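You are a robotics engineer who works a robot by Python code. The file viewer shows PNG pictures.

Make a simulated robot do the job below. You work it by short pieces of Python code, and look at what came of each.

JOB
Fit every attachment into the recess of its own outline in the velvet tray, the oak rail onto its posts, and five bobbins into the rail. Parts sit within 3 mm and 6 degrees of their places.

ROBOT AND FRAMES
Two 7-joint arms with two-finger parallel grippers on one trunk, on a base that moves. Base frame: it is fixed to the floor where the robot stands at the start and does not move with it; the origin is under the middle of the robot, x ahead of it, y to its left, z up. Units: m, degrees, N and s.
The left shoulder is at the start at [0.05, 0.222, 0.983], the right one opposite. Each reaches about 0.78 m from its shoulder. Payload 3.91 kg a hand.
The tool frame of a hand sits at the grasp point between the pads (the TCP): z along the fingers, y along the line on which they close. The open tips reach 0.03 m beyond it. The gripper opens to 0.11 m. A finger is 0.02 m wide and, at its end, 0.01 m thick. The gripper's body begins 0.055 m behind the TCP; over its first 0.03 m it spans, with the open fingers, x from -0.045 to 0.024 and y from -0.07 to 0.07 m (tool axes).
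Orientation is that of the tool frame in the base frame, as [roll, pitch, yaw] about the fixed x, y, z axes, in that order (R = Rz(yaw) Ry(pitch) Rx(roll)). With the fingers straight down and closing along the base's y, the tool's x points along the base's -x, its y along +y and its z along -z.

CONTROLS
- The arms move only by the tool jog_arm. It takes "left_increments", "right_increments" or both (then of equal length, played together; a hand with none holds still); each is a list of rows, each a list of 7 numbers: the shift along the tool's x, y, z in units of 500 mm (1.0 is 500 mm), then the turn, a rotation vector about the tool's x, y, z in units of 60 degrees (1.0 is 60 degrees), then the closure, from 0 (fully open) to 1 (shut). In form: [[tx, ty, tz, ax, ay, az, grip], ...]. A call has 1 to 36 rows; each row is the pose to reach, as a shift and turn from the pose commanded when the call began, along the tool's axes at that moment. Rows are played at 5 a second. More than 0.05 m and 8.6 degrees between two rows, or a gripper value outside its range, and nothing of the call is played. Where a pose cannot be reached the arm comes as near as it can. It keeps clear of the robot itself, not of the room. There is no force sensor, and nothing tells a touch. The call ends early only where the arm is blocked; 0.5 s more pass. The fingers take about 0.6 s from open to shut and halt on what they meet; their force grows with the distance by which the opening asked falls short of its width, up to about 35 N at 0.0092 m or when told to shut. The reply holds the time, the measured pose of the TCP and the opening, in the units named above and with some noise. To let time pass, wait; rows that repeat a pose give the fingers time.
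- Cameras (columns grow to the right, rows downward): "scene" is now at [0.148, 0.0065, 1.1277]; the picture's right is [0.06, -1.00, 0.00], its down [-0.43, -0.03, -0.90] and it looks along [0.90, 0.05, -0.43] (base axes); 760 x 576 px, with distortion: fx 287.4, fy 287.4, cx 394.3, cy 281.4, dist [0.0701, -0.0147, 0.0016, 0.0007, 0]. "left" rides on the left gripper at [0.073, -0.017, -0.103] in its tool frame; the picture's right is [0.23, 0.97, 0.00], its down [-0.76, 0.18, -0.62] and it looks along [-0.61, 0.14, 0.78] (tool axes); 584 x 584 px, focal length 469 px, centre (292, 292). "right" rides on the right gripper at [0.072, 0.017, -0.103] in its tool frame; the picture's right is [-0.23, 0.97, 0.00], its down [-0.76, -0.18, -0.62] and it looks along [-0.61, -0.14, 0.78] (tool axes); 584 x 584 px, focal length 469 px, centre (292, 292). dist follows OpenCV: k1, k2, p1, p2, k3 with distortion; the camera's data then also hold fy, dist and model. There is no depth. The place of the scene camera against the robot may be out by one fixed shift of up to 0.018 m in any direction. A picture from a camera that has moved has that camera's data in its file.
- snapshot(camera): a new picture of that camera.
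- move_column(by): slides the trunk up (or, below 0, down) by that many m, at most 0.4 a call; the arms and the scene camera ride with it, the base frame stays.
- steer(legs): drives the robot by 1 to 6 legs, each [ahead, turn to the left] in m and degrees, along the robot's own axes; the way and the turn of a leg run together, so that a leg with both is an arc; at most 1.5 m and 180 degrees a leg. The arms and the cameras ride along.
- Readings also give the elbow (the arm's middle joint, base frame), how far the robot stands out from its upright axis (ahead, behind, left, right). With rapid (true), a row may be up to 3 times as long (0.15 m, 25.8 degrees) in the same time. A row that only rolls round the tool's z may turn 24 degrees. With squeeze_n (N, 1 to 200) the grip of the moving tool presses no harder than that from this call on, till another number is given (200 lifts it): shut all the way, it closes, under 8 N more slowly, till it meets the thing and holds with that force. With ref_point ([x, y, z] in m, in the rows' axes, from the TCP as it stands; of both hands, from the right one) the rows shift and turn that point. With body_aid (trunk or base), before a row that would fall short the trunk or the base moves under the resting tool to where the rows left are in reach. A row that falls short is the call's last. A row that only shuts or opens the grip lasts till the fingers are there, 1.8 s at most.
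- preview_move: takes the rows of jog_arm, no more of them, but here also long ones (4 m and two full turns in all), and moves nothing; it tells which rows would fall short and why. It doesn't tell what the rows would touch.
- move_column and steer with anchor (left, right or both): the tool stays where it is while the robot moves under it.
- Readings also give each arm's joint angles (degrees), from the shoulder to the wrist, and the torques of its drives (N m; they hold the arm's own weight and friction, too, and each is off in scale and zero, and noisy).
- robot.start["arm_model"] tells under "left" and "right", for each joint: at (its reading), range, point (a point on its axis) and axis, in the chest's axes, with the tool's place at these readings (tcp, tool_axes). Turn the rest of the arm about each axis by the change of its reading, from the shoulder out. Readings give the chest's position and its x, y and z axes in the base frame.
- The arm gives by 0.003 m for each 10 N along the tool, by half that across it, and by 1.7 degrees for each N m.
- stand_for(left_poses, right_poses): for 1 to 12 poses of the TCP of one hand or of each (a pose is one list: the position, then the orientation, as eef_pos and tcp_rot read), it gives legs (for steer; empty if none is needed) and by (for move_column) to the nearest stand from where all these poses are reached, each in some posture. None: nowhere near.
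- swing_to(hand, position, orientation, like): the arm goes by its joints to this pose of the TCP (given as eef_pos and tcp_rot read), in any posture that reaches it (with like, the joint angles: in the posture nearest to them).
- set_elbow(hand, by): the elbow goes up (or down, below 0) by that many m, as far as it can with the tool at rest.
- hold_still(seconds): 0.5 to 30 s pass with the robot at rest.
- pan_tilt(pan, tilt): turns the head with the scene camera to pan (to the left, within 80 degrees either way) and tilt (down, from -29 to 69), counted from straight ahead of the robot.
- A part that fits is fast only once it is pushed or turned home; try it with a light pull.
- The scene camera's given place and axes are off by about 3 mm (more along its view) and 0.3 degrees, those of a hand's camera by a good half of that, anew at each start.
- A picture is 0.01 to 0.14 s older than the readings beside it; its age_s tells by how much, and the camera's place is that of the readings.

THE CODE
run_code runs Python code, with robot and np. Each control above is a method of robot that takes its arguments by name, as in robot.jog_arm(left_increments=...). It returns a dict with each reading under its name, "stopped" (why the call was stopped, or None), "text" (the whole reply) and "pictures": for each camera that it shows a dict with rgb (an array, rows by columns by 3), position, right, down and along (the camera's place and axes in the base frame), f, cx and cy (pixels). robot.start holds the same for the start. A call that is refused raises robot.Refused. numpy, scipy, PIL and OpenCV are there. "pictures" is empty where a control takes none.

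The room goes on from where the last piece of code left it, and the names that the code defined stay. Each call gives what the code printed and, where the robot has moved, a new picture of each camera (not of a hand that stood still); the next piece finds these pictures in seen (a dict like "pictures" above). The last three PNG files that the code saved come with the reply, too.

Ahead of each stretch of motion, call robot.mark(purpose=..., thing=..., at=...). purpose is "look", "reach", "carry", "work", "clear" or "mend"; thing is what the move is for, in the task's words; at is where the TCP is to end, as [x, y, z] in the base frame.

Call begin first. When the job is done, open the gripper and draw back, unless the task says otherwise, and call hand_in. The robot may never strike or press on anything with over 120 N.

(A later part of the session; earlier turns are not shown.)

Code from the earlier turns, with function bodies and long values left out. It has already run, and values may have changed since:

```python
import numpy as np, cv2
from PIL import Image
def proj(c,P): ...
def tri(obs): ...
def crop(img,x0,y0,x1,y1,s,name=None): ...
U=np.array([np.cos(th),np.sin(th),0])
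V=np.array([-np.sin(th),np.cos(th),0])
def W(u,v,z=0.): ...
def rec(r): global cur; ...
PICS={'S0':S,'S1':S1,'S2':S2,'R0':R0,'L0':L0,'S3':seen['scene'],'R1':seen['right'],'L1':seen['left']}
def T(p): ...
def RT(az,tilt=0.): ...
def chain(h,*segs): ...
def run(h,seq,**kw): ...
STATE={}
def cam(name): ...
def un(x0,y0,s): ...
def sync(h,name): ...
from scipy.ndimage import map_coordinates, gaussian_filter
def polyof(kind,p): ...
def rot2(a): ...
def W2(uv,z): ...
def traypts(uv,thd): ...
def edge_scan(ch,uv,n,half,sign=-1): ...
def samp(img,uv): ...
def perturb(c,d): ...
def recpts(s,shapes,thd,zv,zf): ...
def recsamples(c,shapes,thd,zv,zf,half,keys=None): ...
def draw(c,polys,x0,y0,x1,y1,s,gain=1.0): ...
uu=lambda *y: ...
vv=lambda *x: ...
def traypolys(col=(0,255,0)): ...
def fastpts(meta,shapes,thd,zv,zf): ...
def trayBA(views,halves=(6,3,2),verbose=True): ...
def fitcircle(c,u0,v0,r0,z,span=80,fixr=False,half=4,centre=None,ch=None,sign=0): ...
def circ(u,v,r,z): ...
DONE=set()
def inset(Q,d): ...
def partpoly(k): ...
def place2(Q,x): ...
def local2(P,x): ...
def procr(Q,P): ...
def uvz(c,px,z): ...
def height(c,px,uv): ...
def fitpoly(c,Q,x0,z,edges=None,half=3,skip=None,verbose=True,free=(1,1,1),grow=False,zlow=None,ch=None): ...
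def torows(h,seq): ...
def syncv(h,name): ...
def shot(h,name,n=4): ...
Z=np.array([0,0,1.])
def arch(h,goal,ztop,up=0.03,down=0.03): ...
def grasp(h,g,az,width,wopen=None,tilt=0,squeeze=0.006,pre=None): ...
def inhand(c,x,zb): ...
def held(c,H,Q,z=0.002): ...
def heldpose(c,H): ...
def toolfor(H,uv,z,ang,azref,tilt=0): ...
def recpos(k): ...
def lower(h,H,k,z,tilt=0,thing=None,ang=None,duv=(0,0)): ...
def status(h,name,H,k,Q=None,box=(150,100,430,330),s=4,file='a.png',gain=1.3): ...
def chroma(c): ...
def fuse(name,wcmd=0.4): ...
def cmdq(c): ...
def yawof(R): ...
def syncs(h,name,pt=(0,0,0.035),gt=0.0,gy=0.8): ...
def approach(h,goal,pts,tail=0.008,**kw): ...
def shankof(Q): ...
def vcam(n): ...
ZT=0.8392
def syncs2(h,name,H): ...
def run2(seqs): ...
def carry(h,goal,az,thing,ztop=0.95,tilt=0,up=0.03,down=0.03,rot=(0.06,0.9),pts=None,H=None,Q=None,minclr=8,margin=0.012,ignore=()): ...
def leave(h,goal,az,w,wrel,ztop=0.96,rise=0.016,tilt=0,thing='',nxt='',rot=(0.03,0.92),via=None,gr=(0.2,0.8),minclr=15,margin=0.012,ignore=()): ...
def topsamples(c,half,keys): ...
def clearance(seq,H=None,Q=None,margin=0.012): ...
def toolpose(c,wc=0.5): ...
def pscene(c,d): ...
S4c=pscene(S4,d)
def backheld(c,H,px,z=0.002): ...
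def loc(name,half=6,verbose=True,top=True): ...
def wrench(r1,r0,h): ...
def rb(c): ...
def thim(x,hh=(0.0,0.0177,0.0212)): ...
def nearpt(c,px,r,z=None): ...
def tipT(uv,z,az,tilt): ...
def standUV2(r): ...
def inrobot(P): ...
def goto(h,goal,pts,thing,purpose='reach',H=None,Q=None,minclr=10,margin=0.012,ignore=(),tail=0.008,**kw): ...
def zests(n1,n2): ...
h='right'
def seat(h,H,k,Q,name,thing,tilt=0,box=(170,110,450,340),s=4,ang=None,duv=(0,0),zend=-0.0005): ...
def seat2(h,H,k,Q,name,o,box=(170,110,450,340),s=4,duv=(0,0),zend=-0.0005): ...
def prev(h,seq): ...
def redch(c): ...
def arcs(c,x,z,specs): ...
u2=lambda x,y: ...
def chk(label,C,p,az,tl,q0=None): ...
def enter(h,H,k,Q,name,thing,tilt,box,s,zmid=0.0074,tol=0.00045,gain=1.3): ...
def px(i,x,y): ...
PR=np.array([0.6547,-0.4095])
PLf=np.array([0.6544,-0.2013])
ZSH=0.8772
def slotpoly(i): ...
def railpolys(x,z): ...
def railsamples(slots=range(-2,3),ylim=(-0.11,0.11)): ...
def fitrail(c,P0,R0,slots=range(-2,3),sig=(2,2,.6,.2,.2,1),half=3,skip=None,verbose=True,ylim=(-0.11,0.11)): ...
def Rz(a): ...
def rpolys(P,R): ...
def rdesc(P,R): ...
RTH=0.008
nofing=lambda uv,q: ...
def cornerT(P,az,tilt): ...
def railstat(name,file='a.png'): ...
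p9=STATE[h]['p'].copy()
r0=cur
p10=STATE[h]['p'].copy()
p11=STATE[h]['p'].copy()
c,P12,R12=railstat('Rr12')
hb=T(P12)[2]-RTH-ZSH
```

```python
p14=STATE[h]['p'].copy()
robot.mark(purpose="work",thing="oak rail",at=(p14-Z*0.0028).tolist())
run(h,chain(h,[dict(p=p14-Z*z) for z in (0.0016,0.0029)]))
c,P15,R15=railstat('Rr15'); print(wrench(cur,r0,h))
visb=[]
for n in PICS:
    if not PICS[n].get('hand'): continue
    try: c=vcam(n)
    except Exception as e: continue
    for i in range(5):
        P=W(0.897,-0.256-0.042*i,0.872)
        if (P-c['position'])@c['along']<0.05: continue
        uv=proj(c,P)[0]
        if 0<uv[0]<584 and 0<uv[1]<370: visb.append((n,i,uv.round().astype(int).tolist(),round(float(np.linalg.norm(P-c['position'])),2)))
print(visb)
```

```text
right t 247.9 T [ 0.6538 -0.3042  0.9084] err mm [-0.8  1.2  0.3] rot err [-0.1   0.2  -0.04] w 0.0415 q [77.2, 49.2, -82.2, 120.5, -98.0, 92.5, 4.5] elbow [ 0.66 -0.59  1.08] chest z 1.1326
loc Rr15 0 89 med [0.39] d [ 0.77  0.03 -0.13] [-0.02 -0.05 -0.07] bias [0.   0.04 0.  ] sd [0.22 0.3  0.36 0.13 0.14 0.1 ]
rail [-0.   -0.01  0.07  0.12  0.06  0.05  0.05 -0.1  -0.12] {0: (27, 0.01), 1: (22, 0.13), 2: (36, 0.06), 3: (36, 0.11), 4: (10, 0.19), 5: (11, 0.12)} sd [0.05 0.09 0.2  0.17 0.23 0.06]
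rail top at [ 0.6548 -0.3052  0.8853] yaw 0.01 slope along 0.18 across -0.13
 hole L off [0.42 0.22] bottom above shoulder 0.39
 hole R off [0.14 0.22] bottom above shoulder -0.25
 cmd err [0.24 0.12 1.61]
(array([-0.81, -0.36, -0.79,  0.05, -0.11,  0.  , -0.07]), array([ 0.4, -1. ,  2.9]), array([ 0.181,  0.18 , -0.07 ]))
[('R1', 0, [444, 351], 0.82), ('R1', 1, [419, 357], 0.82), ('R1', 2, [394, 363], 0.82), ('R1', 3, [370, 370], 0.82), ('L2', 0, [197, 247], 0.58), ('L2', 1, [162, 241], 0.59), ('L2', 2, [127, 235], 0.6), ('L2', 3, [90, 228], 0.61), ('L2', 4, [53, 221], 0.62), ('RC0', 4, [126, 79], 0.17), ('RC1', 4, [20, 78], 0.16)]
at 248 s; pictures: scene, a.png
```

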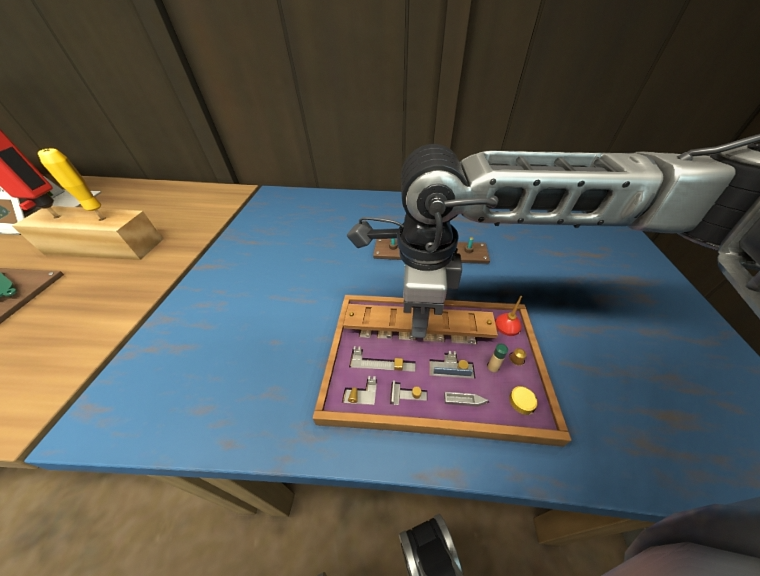

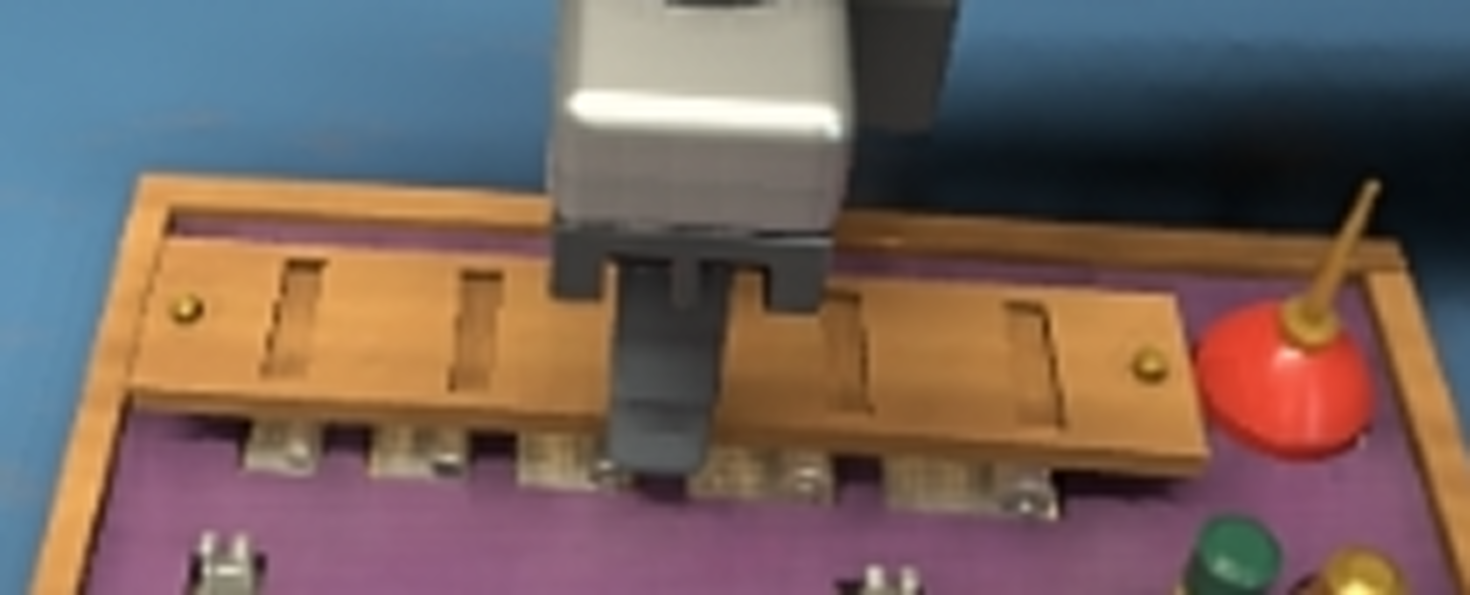

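```python
Image.fromarray(draw(vcam('L2'),[],20,195,240,290,7,1.3)).save('a.png')
Image.fromarray(np.hstack([draw(cam('RC0'),[],0,0,180,140,4,1.8),crop(PICS['SRr15']['rgb'],335,205,425,275,8)])).save('b.png')
uv=proj(S4c,W(0.897,-0.34,0.865))[0].astype(int); print(uv)
Image.fromarray(crop(S4c['rgb'],uv[0]-70,uv[1]-30,uv[0]+70,uv[1]+30,10)).save('c.png')
```

```text
[403 202]
at 248 s; pictures: a.png, b.png, c.png
```

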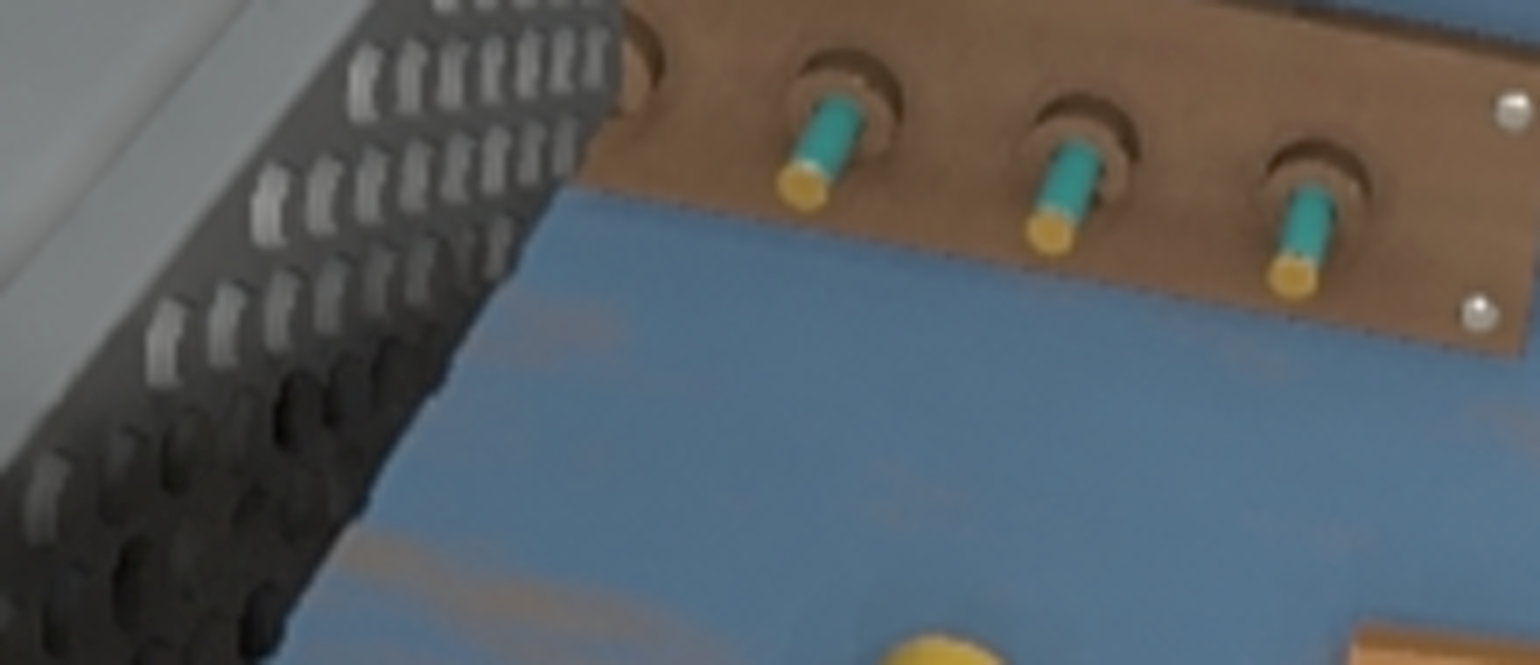

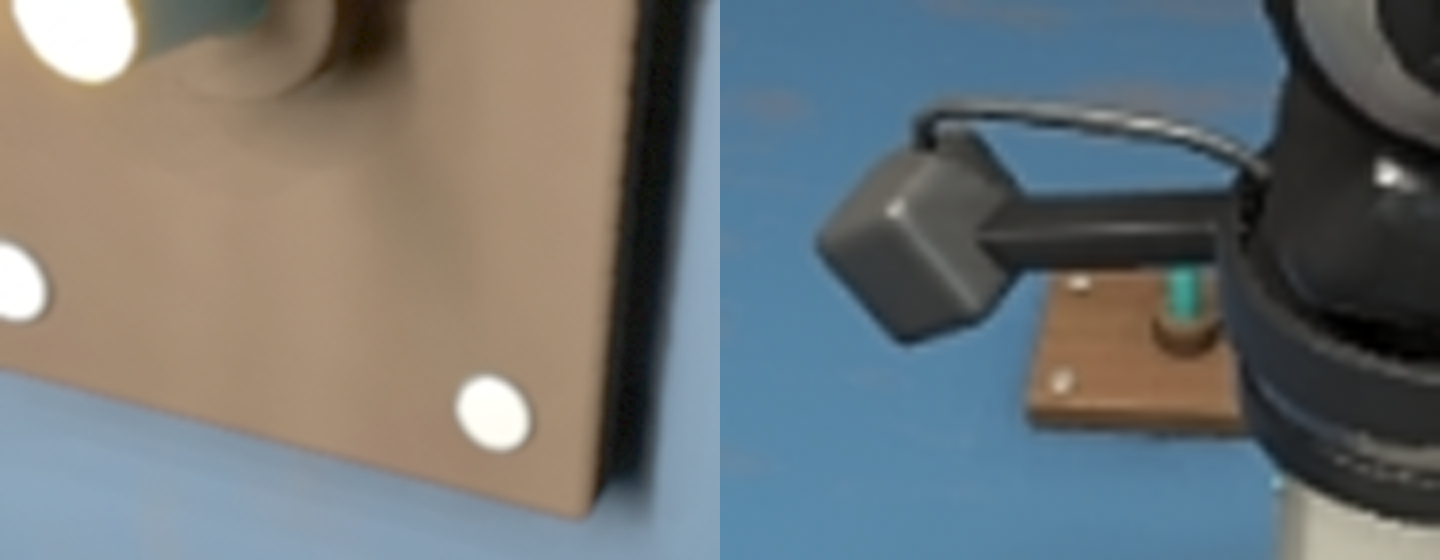

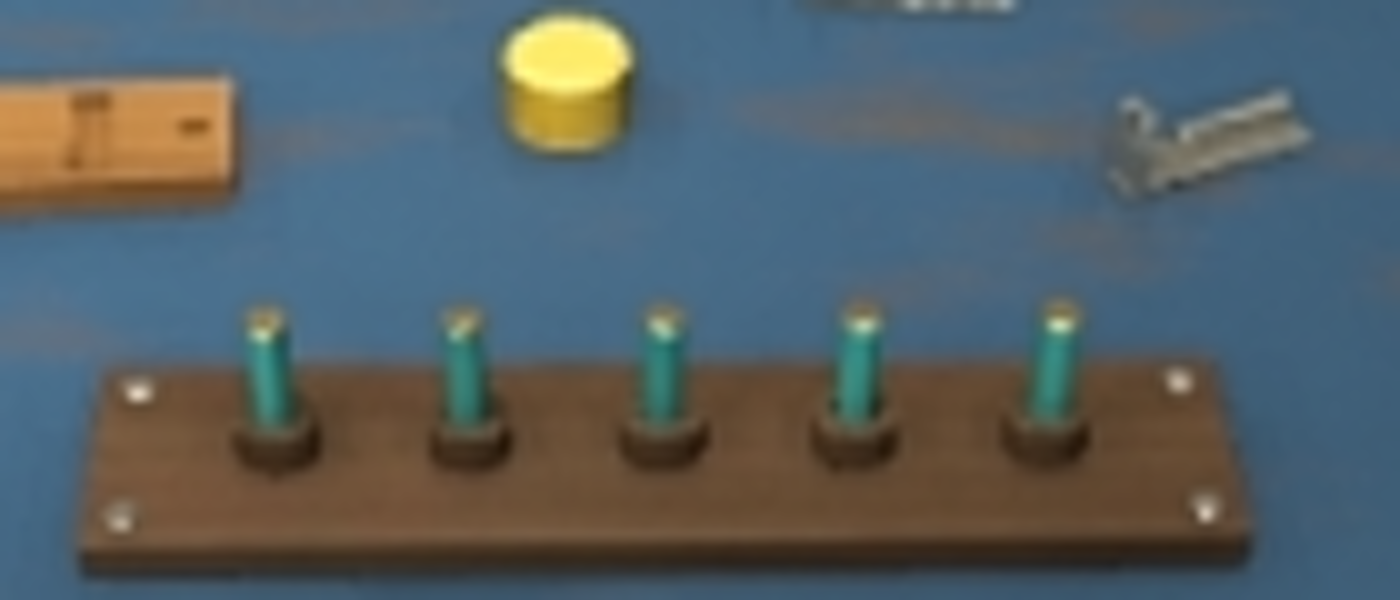

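```python
cL=vcam('L2'); uL=un(20,195,7); uS=un(uv[0]-70,uv[1]-30,10); c0=cam('RC0'); u0=un(0,0,4)
topsL=[(1293,277),(1051,232),(803,186)]; topsS=[(265,321),(463,321),(664,319),(863,317),(1062,314)]
for a,b in zip(topsL,topsS):
    P,e=tri([(cL,uL(*a)),(S4c,uS(*b))]); print('top',T(P).round(4),np.round(e,2))
P,e=tri([(c0,u0(73,20)),(S4c,uS(*topsS[4]))]); print('top4',T(P).round(4),np.round(e,2))
for a,b in zip([(1317,203),(1082,159),(844,112)],[(277,428),(470,427),(664,426)]):
    P,e=tri([(cL,uL(*a)),(S4c,uS(*b))]); print('cup',T(P).round(4),np.round(e,2))
# board: corner seen from RC0
b=uvz(c0,u0(600,497),ZT)[0]; print('board corner',b,height(c0,u0(585,518),b))
print('screw',tri([(cL,uL(1513,110)),(S4c,uS(120,518))]))
for z in (0.879,0.881,0.883): print(z,uvz(cL,[uL(*a) for a in topsL],z).round(4).tolist(),uvz(c0,u0(73,20),z).round(4).tolist(),uvz(S4c,[uS(*a) for a in topsS],z).round(4).tolist())
```

```text
top [ 0.8704 -0.2492  0.8816] [0.19 0.11]
top [ 0.8702 -0.289   0.8816] [0.03 0.02]
top [ 0.8702 -0.3292  0.8817] [0.13 0.07]
top4 [ 0.8703 -0.4092  0.882 ] [0.29 0.04]
cup [ 0.8723 -0.2489  0.8541] [0.25 0.14]
cup [ 0.8722 -0.2892  0.8543] [0.13 0.07]
cup [ 0.8717 -0.3295  0.8545] [0.26 0.15]
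board corner [ 0.89931401 -0.44983818] (np.float64(0.8452718616014565), np.float64(0.07282504615516344))
screw (array([ 0.87164644, -0.09772718,  0.84918739]), [0.04488613472881202, 0.02649277665293649])
0.879 [[0.8719, -0.2492], [0.8719, -0.2894], [0.8719, -0.3298]] [[0.869, -0.4101]] [[0.8742, -0.2489], [0.8739, -0.2889], [0.8742, -0.3295], [0.8743, -0.3697], [0.8746, -0.41]]
0.881 [[0.8706, -0.2491], [0.8706, -0.2891], [0.8706, -0.3293]] [[0.8699, -0.4095]] [[0.8713, -0.2493], [0.8711, -0.289], [0.8713, -0.3294], [0.8714, -0.3694], [0.8717, -0.4094]]
0.883 [[0.8693, -0.2489], [0.8693, -0.2887], [0.8693, -0.3288]] [[0.8708, -0.409]] [[0.8685, -0.2497], [0.8682, -0.2891], [0.8685, -0.3293], [0.8686, -0.3691], [0.8688, -0.4088]]
at 248 s; pictures: none, as the robot has not moved
```

```python
tiles=[];meta=[]
for n,cx,cy in (('Rr1',195,232),('Rw1',208,230),('RB1',238,225),('Rr1',400,185),('Rw1',385,185),('RB1',352,192)):
    x0,y0=cx-35,cy-40; t=draw(cam(n),[],x0,y0,x0+70,y0+80,6,2.0); cv2.putText(t,n,(3,14),0,0.5,(0,255,0),1); tiles.append(t); meta.append((n,x0,y0,PICS[n]['read']['right_width']))
print(meta)
def toolpts(c,P): p,R=c['tp']; return p+np.array(P)@R.T
for i,(n,x0,y0,w) in enumerate(meta):
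    c=cam(n); sg=-1 if i<3 else 1
    t=draw(c,[(toolpts(c,[(.01,sg*w/2,.03),(-.01,sg*w/2,.03),(-.01,sg*w/2,.0),(.01,sg*w/2,.0)]),(255,0,0))],x0,y0,x0+70,y0+80,6,2.0); tiles[i]=t
Image.fromarray(np.vstack([np.hstack(tiles[:3]),np.hstack(tiles[3:])])).save('a.png')
```

```text
[('Rr1', 160, 192, 0.0653), ('Rw1', 173, 190, 0.0547), ('RB1', 203, 185, 0.0336), ('Rr1', 365, 145, 0.0653), ('Rw1', 350, 145, 0.0547), ('RB1', 317, 152, 0.0336)]
at 248 s; pictures: a.png
```

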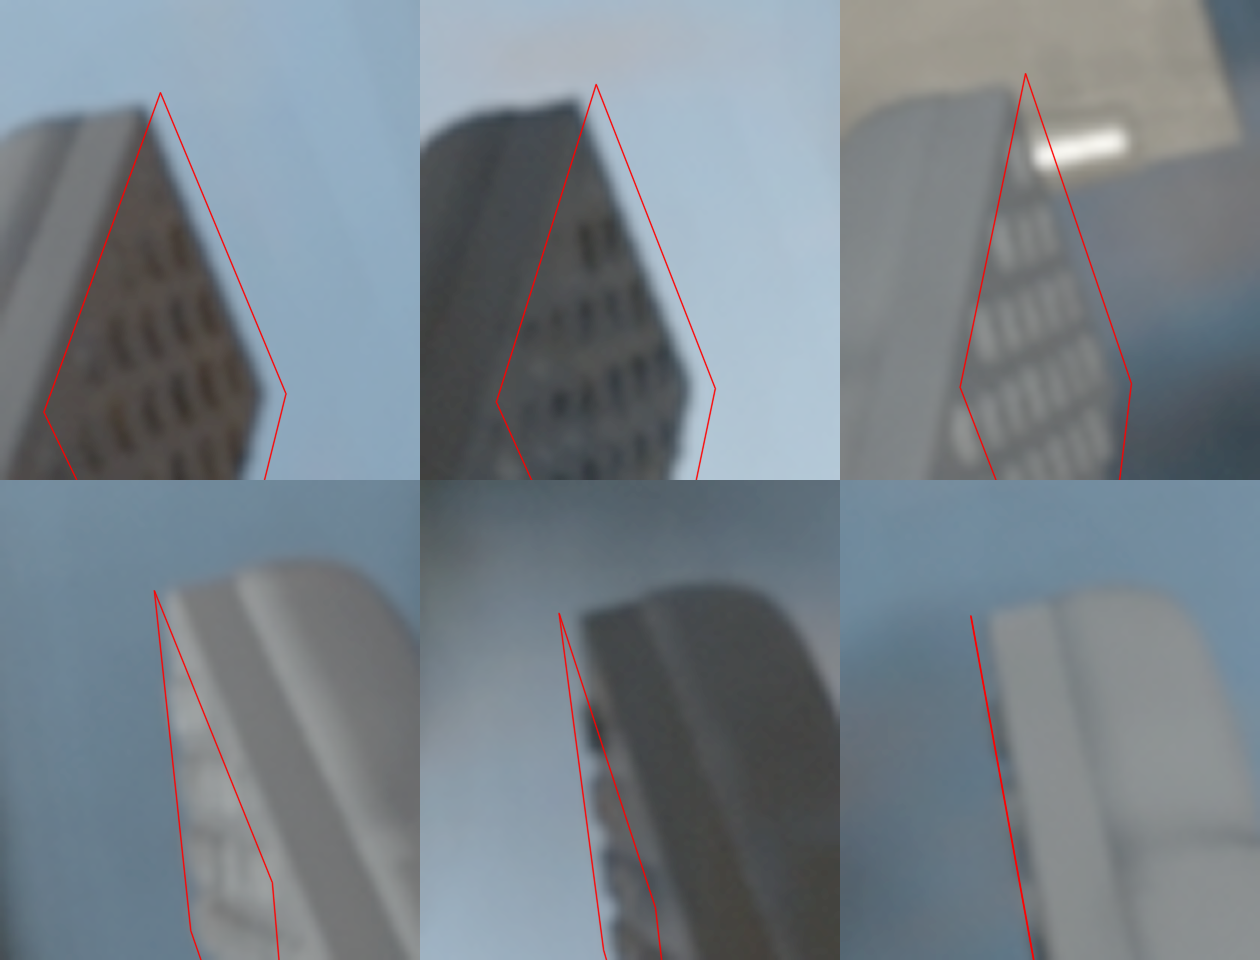

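```python
open('lib15.py','w').write('''
CORN=np.array([-0.01,0,0.03])
def cloud(w):
    hw=w/2; P=[]
    for sy in(-1,1):
        for x in(-.01,0,.01):
            for z,t in((.03,.008),(.022,.010),(.014,.018),(.0,.019),(-.015,.021),(-.03,.022),(-.045,.022)):
                P+=[(x,sy*hw,z),(x,sy*(hw+t),z),(x,sy*(hw+t/2),z)]
    nf=len(P)
    for z in(-.055,-.07,-.085,-.11):
        for x in np.linspace(-.045,.024,6):
            for y in np.linspace(-.07,.07,13): P.append((x,y,z))
    for z in np.arange(-.12,-.25,-.02):
        for a in np.arange(0,6.28,.4): P.append((.048*np.cos(a),.048*np.sin(a),z))
    for x,z in((.087,-.092),(.062,-.106),(.075,-.1),(.100,-.11),(.094,-.101),(.08,-.13),(.09,-.12),(.092,-.132),(.05,-.11)):
        for y in np.linspace(-.005,.04,6): P.append((x,y,z))
    return np.array(P),nf
BOB={i:np.array([0.8703,-0.2492-0.04*i]) for i in range(5)}; BTOP=0.8816
def obstacles(skip=()):
    cyl={'spout':(0.6708,-0.4467,0.003,0.929),'oil':(0.6708,-0.4467,0.014,0.885),'needle':(0.5968,-0.4117,0.008,0.911),'pinL':(*PLf,0.003,0.8893),'pinR':(*PR,0.003,0.8893)}
    for i,b in BOB.items():
        cyl['cup%d'%i]=(*b,0.009,0.8555)
        if 'bob%d'%i not in DONE: cyl['bob%d'%i]=(*b,0.004,BTOP)
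    box={'rail':(0.6337,0.6757,-0.419,-0.192,0.8852),'tray':(0.51,0.714,-0.483,-0.175,0.873),'board':(0.84,0.90,-0.45,-0.209,0.8452),'table':(0.45,1.2,-1,0.1,ZT)}
    return {k:v for k,v in cyl.items() if k not in skip},{k:v for k,v in box.items() if k not in skip}
def dist3(seq,skip=(),extra=None):
    cyl,box=obstacles(skip); out={}; fine=[]
    for a,b in zip(seq[:-1],seq[1:]):
        for f in (0,.25,.5,.75): fine.append({k:a[k]+f*(b[k]-a[k]) for k in('p','az','tilt','w')})
    for j,s in enumerate(fine+[seq[-1]]):
        P,nf=cloud(s['w'])
        if extra is not None: P=np.vstack([P,extra])
        X=s['p']+P@RT(s['az'],s['tilt']).T; X=np.c_[X@U,X@V,X[:,2]]
        ds={k:np.hypot(np.maximum(np.hypot(X[:,0]-u,X[:,1]-v)-r,0),np.maximum(X[:,2]-top,0)).min() for k,(u,v,r,top) in cyl.items()}
        ds.update({k:np.sqrt(np.maximum(np.maximum(u0-X[:,0],X[:,0]-u1),0)**2+np.maximum(np.maximum(v0-X[:,1],X[:,1]-v1),0)**2+np.maximum(X[:,2]-top,0)**2).min() for k,(u0,u1,v0,v1,top) in box.items()})
        for k,d in ds.items():
            if d<out.get(k,(1e9,))[0]/1000: out[k]=(round(1000*float(d),1),round(j/4,1))
    return {k:v for k,v in out.items() if v[0]<35}
def cornerT(P,az,tilt): return P-RT(az,tilt)@CORN
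def hdir(az): return np.array([np.cos(np.radians(az)),np.sin(np.radians(az))])
''')
exec(open('lib15.py').read())
DONE.add('rail'); RAILP,RAILR=W(0.6547,-0.3052,0.8852),Rz(0.03)
AZK,TLK,PEN,ZC=30,45,0.0026,0.8712
def hoverpose(i): return cornerT(W(*(BOB[i]-0.002*hdir(AZK)),ZC+0.02),AZK,TLK)
goal=hoverpose(4); p=STATE[h]['p'].copy(); d=goal-p; d[2]=0
first=[dict(p=p+Z*0.008,w=0.050),dict(p=p+Z*0.02,w=0.050)]
pts=[p+Z*0.045,np.r_[(p+0.25*d)[:2],0.975],np.r_[(p+0.8*d)[:2],0.975],goal+Z*0.03+0.03*d,goal]
seq=chain(h,first,*approach(h,goal,pts,az=AZK,tilt=TLK,w=0.026,rot=(0.03,0.9),gr=(0.2,0.8)))
print(len(seq),dist3(seq)); print(prev(h,seq))
for s in seq[::2]: print(T(s['p']).round(3),round(s['az']),round(s['tilt']))
```

```text
24 {'spout': (24.9, 23.0), 'oil': (31.8, 23.0), 'bob3': (23.9, 23.0), 'cup4': (24.5, 23.0), 'bob4': (12.1, 23.0), 'rail': (4.0, 0.0), 'tray': (13.1, 0.0), 'board': (31.9, 23.0)}
every row is in reach
[ 0.655 -0.305  0.916] -90 0
[ 0.659 -0.308  0.944] -87 1
[ 0.685 -0.324  0.963] -73 6
[ 0.707 -0.338  0.969] -58 12
[ 0.728 -0.351  0.972] -43 17
[ 0.748 -0.364  0.973] -29 23
[ 0.768 -0.376  0.972] -14 28
[ 0.788 -0.389  0.969] 1 34
[ 0.812 -0.404  0.962] 15 39
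[ 0.839 -0.421  0.941] 29 45
[ 0.844 -0.424  0.913] 30 45
[ 0.844 -0.424  0.906] 30 45
at 248 s; pictures: scene
```

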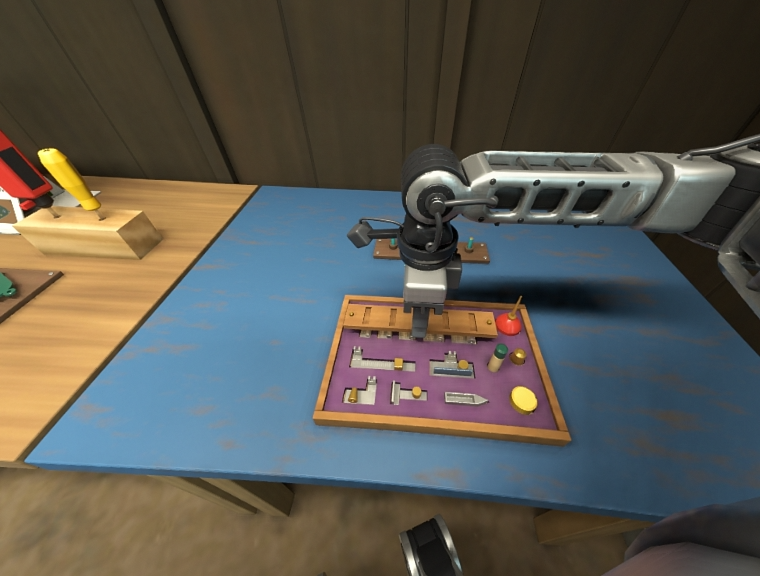

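```python
AZK=34
goal=hoverpose(4); d=goal-p; d[2]=0
pts=[p+Z*0.045,np.r_[(p+0.25*d)[:2],0.975],np.r_[(p+0.85*d)[:2],0.975],goal+Z*0.03+0.02*d,goal]
seq=chain(h,first,*approach(h,goal,pts,az=AZK,tilt=TLK,w=0.026,rot=(0.03,0.88),gr=(0.2,0.8)))
t=prev(h,seq); print(len(seq),dist3(seq),t)
if 'every row' in t:
    robot.mark(purpose="clear",thing="oak rail",at=(p+Z*0.02).tolist())
    run(h,chain(h,[dict(p=p+Z*0.0008,w=0.050)]))
    robot.mark(purpose="reach",thing="bobbin",at=cornerT(W(*(BOB[4]+PEN*hdir(AZK)),ZC),AZK,TLK).tolist())
    run(h,seq); shot(h,'b4h'); fuse('b4h',0.5); c=cam('b4h')
    Image.fromarray(draw(c,[(circ(*BOB[4],0.004,BTOP),(255,0,0)),(circ(*BOB[4],0.009,0.8555),(255,0,0))],220,70,380,250,6,1.3)).save('a.png')
```

```text
25 {'spout': (34.3, 18.5), 'bob3': (25.1, 24.0), 'cup4': (24.5, 24.0), 'bob4': (12.1, 24.0), 'rail': (4.0, 0.0), 'tray': (13.1, 0.0), 'board': (31.9, 24.0)} every row is in reach
right t 248.7 T [ 0.6537 -0.3041  0.9083] err mm [-0.9  1.2 -0.6] rot err [-0.1   0.2  -0.04] w 0.0502 q [77.2, 49.2, -82.2, 120.5, -98.0, 92.5, 4.5] elbow [ 0.66 -0.59  1.08] chest z 1.1326
right t 254.0 T [ 0.8459 -0.4259  0.9058] err mm [0.7 0.3 0.5] rot err [0.18 0.12 0.01] w 0.0268 q [81.8, 80.5, -99.3, 111.7, -126.0, 35.0, -139.9] elbow [ 0.56 -0.72  1.12] chest z 1.1323
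at 254 s; pictures: scene, right, a.png
```

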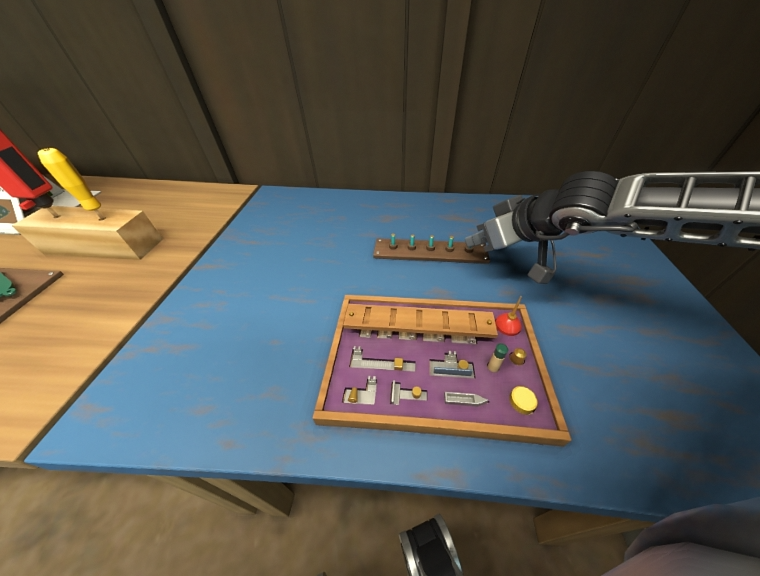

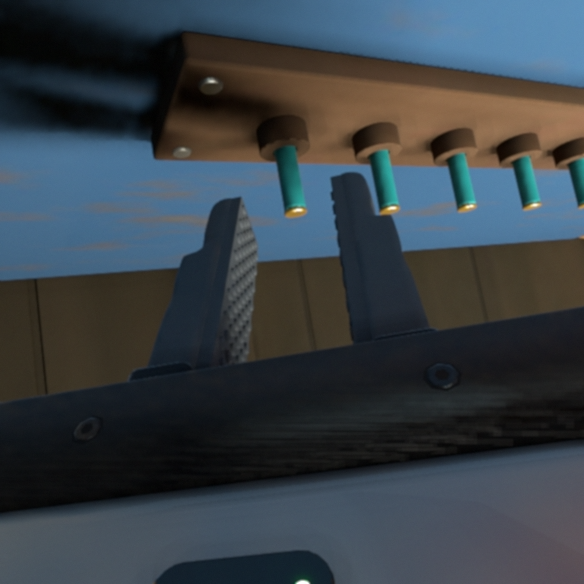

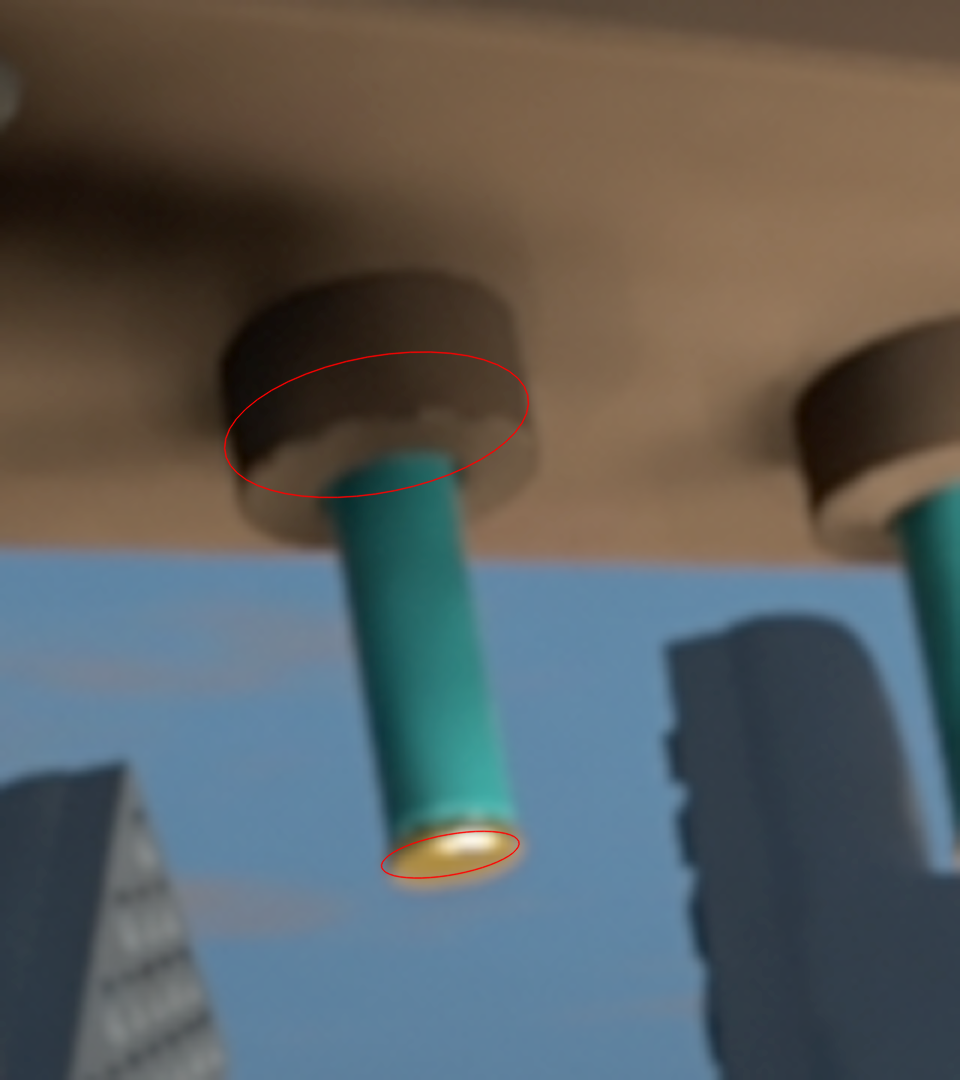

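```python
u=un(220,70,6); print(T(c['position']))
print('rim centre',height(c,u(388,479),BOB[4]),'top centre',height(c,u(456,857),BOB[4]))
cd=BOB[4]-T(c['position'])[:2]; cd/=np.linalg.norm(cd)
print('base front',height(c,u(362,275),BOB[4]-0.009*cd),'rim front',height(c,u(378,416),BOB[4]-0.009*cd),'rim back',height(c,u(400,545),BOB[4]+0.009*cd))
print('teal front bottom',height(c,u(392,457),BOB[4]-0.004*cd),'teal front top',height(c,u(448,817),BOB[4]-0.004*cd))
Image.fromarray(draw(c,[(circ(*BOB[i],0.004,0.882),(255,0,0)) for i in range(5)]+[(circ(*BOB[i],0.009,z),(0,255,0)) for i in range(5) for z in (0.8492,0.8592)],140,20,584,240,3,1.5)).save('a.png')
Image.fromarray(draw(c,[],265,185,325,230,16,1.2)).save('b.png')
```

```text
[ 0.73156948 -0.48251225  0.92842146]
rim centre (np.float64(0.8587111739797177), np.float64(0.16142669012739996)) top centre (np.float64(0.8817995709445561), np.float64(0.3261485728658566))
base front (np.float64(0.850752381790937), np.float64(0.6516173302527223)) rim front (np.float64(0.8590201011032571), np.float64(0.19824920462262102)) rim back (np.float64(0.8590397262997929), np.float64(0.20924384373721117))
teal front bottom (np.float64(0.8592405128869011), np.float64(0.5942031323431607)) teal front top (np.float64(0.8806365376071271), np.float64(0.2567535145292013))
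at 254 s; pictures: a.png, b.png
```

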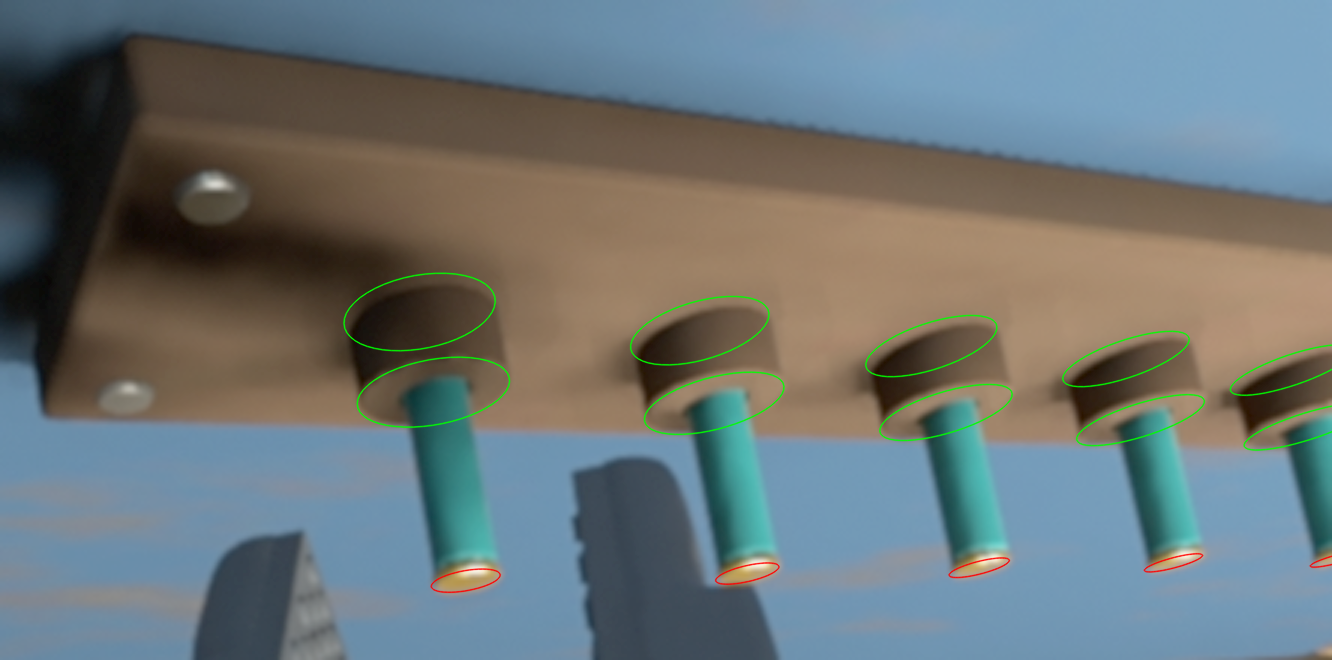

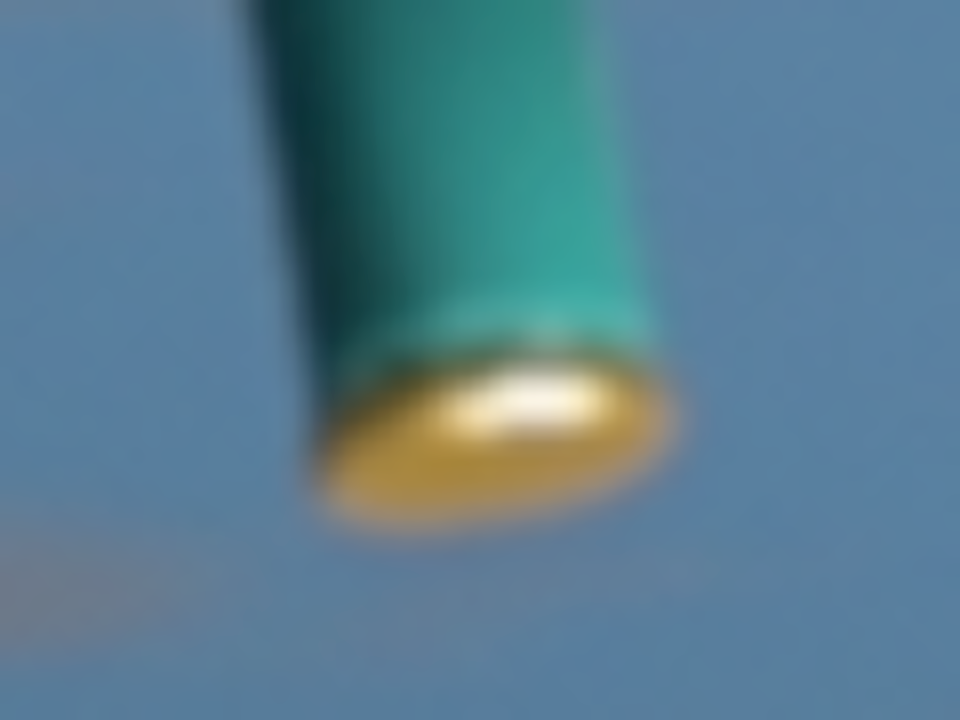

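```python
open('lib15.py','a').write('''
def tealch(c):
    r=gaussian_filter(c['rgb'].astype(np.float32),(0.5,0.5,0)); return 200*(r[...,1]-r[...,0])/(r[...,1]+r[...,0]+12)
def sideedges(c,A,B,r=0.0038,half=4,n=12,ch=None,sign=-1):
    """lateral offsets (mm) of the two silhouette edges of a cylinder from A to B; + along lat"""
    a=(B-A)/np.linalg.norm(B-A); P=A+np.linspace(0,1,n)[:,None]*(B-A); lat=np.cross(a,A-c['position']); lat/=np.linalg.norm(lat); out=[]
    ch=tealch(c) if ch is None else ch
    for s in(-1,1):
        uv=proj(c,P+s*r*lat); t=proj(c,P+s*r*lat+1e-4*a)-uv; N=np.c_[-t[:,1],t[:,0]]; N/=np.linalg.norm(N,axis=1,keepdims=True)
        k=((proj(c,P+s*(r+1e-3)*lat)-uv)*N).sum(1); N*=np.sign(k)[:,None]; k=np.abs(k)
        o,g=edge_scan(ch,uv,N,half,sign); out.append((s*o/k,g))
    return lat,out[0][0],out[1][0],out[0][1],out[1][1]
''')
exec(open('lib15.py').read()); BTOP=0.882
def obstacles(skip=()):
    cyl={'spout':(0.6708,-0.4467,0.003,0.929),'oil':(0.6708,-0.4467,0.014,0.885),'needle':(0.5968,-0.4117,0.008,0.911),'pinL':(*PLf,0.003,0.8893),'pinR':(*PR,0.003,0.8893)}
    for i,b in BOB.items():
        cyl['cup%d'%i]=(*b,0.009,0.8592)
        if 'bob%d'%i not in DONE: cyl['bob%d'%i]=(*b,0.004,BTOP)
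    box={'rail':(0.6337,0.6757,-0.419,-0.192,0.8852),'tray':(0.51,0.714,-0.483,-0.175,0.873),'board':(0.84,0.90,-0.45,-0.209,0.8512),'table':(0.45,1.2,-1,0.1,ZT)}
    return {k:v for k,v in cyl.items() if k not in skip},{k:v for k,v in box.items() if k not in skip}
for i in (4,3,2,1):
    lat,e0,e1,g0,g1=sideedges(c,W(*BOB[i],0.866),W(*BOB[i],0.8785))
    m=(e0+e1)/2; print(i,'lat dir',T(lat).round(2),'centre off',np.median(m).round(2),'slope deg',np.degrees(np.polyfit(np.linspace(0,12.5,12),m,1)[0]).round(2),'dia',(7.6+np.median(e1-e0)).round(2))
Image.fromarray(np.clip(crop(tealch(c)*2+60,230,100,560,230,4),0,255).astype(np.uint8)).save('a.png')
```

```text
4 lat dir [-0.47  0.88  0.  ] centre off 0.32 slope deg 0.25 dia 6.63
3 lat dir [-0.63  0.77  0.  ] centre off 0.43 slope deg 0.01 dia 6.76
2 lat dir [-0.74  0.67  0.  ] centre off 0.44 slope deg -0.01 dia 6.7
1 lat dir [-0.81  0.58  0.  ] centre off 0.52 slope deg 0.31 dia 6.65
at 254 s; pictures: a.png
```

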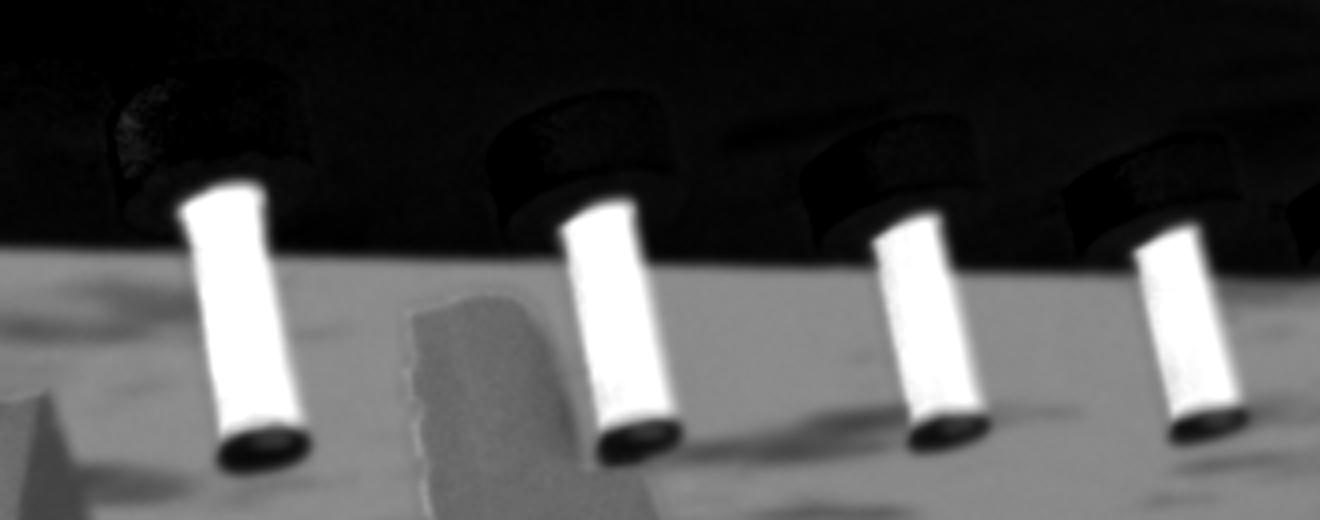

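```python
for i in BOB: BOB[i][0]=0.8701
ZC=0.8737
def pinch(i,name,b=None):
    b=BOB[i] if b is None else b; azk=STATE[h]['az']
    g=cornerT(W(*(b+PEN*hdir(azk)),ZC),azk,TLK); p=STATE[h]['p']
    seq=chain(h,dict(pts=[np.r_[g[:2],p[2]-0.3*(p[2]-g[2])],g],w=0.015,gr=(0,0.8),v=0.012,vend=0.002,vstart=0.006),[dict(w=0.0085),dict(w=0.0036)])
    print(dist3(seq,skip=('bob%d'%i,)))
    robot.mark(purpose="reach",thing="bobbin",at=g.tolist()); run(h,seq)
    shot(h,name); fuse(name,0.5); c=cam(name); pt,Rt=c['tp']
    print('corner',T(pt+Rt@CORN).round(4),'pen',round(1000*(T(pt+Rt@CORN)[:2]-b)@hdir(azk),2))
    Image.fromarray(draw(c,[(circ(*b,0.004,BTOP),(255,0,0)),(circ(*b,0.009,0.8592),(0,255,0))],235,150,355,300,7,1.5)).save('a.png'); return c
syncs(h,'b4h',pt=CORN,gt=0.6)
c=pinch(4,'b4g')
```

```text
sync [-0.11  0.11  0.48] [ 0.15  0.12 -0.01]
{'oil': (29.8, 2.0), 'cup3': (22.7, 2.0), 'bob3': (21.9, 0.0), 'cup4': (2.7, 4.0), 'tray': (19.8, 4.0), 'board': (8.4, 4.0), 'table': (20.4, 4.0)}
right t 255.7 T [ 0.8486 -0.4226  0.8882] err mm [-0.2  0.9  0.4] rot err [ 0.12  0.08 -0.06] w 0.0064 q [79.4, 78.7, -99.9, 109.9, -129.7, 32.9, -136.9] elbow [ 0.57 -0.72  1.12] chest z 1.1323
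corner [ 0.8717 -0.4074  0.8741] pen 2.31
at 256 s; pictures: scene, right, a.png
```

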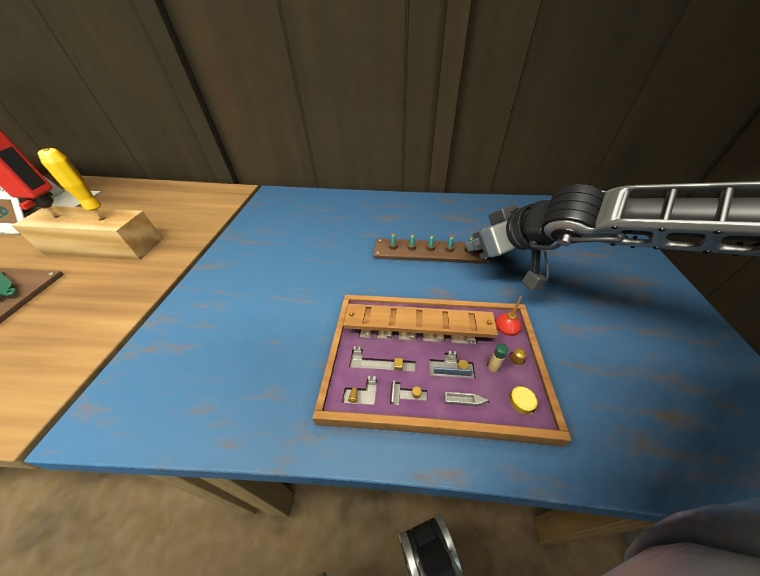

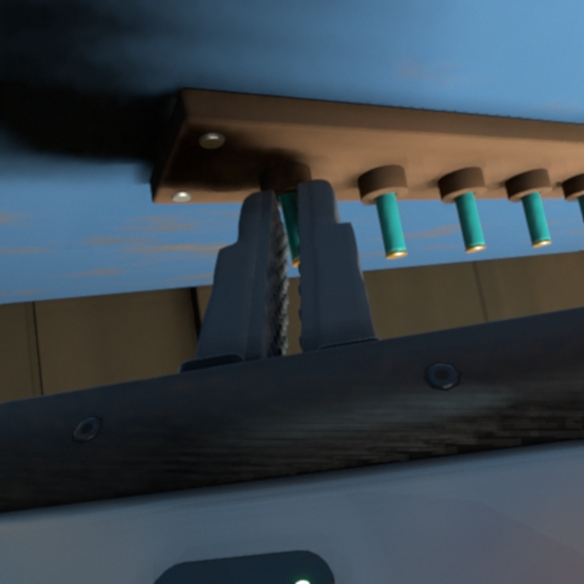

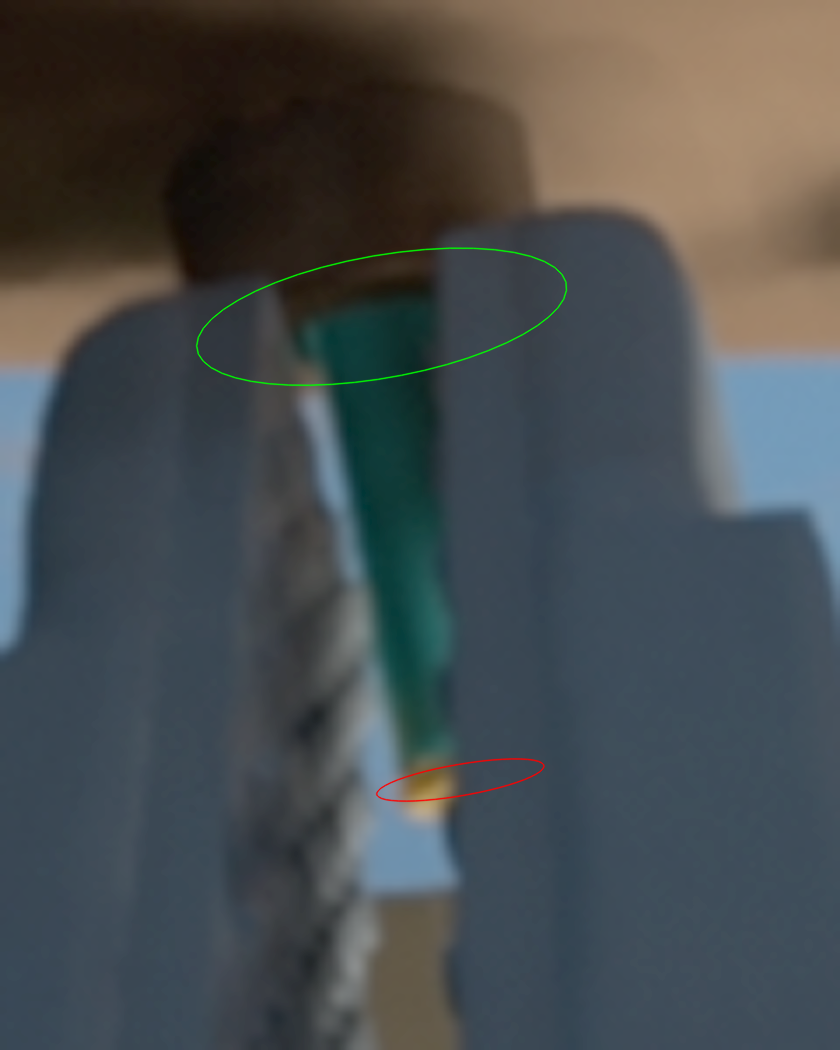

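```python
def slotc(i): return RAILP+RAILR@np.array([0,0.08-0.04*i,0])
p=STATE[h]['p'].copy()
robot.mark(purpose="carry",thing="bobbin",at=cornerT(slotc(4)+W(0.007,0,0.001),0,TLK-90).tolist())
run(h,chain(h,[dict(p=p+Z*z) for z in (0.003,0.009,0.017,0.022)]))
shot(h,'b4l'); fuse('b4l',0.5); c=cam('b4l'); cg=cam('b4g')
Image.fromarray(np.hstack([draw(cg,[],250,140,340,290,7,1.5),draw(c,[],250,140,340,290,7,1.5)])).save('a.png')
```

```text
right t 256.9 T [ 0.8485 -0.4243  0.9092] err mm [-0.3 -0.8 -0.6] rot err [ 0.12  0.08 -0.06] w 0.0064 q [81.8, 80.0, -98.3, 111.3, -124.9, 35.8, -140.7] elbow [ 0.57 -0.72  1.12] chest z 1.1323
at 257 s; pictures: scene, right, a.png
```

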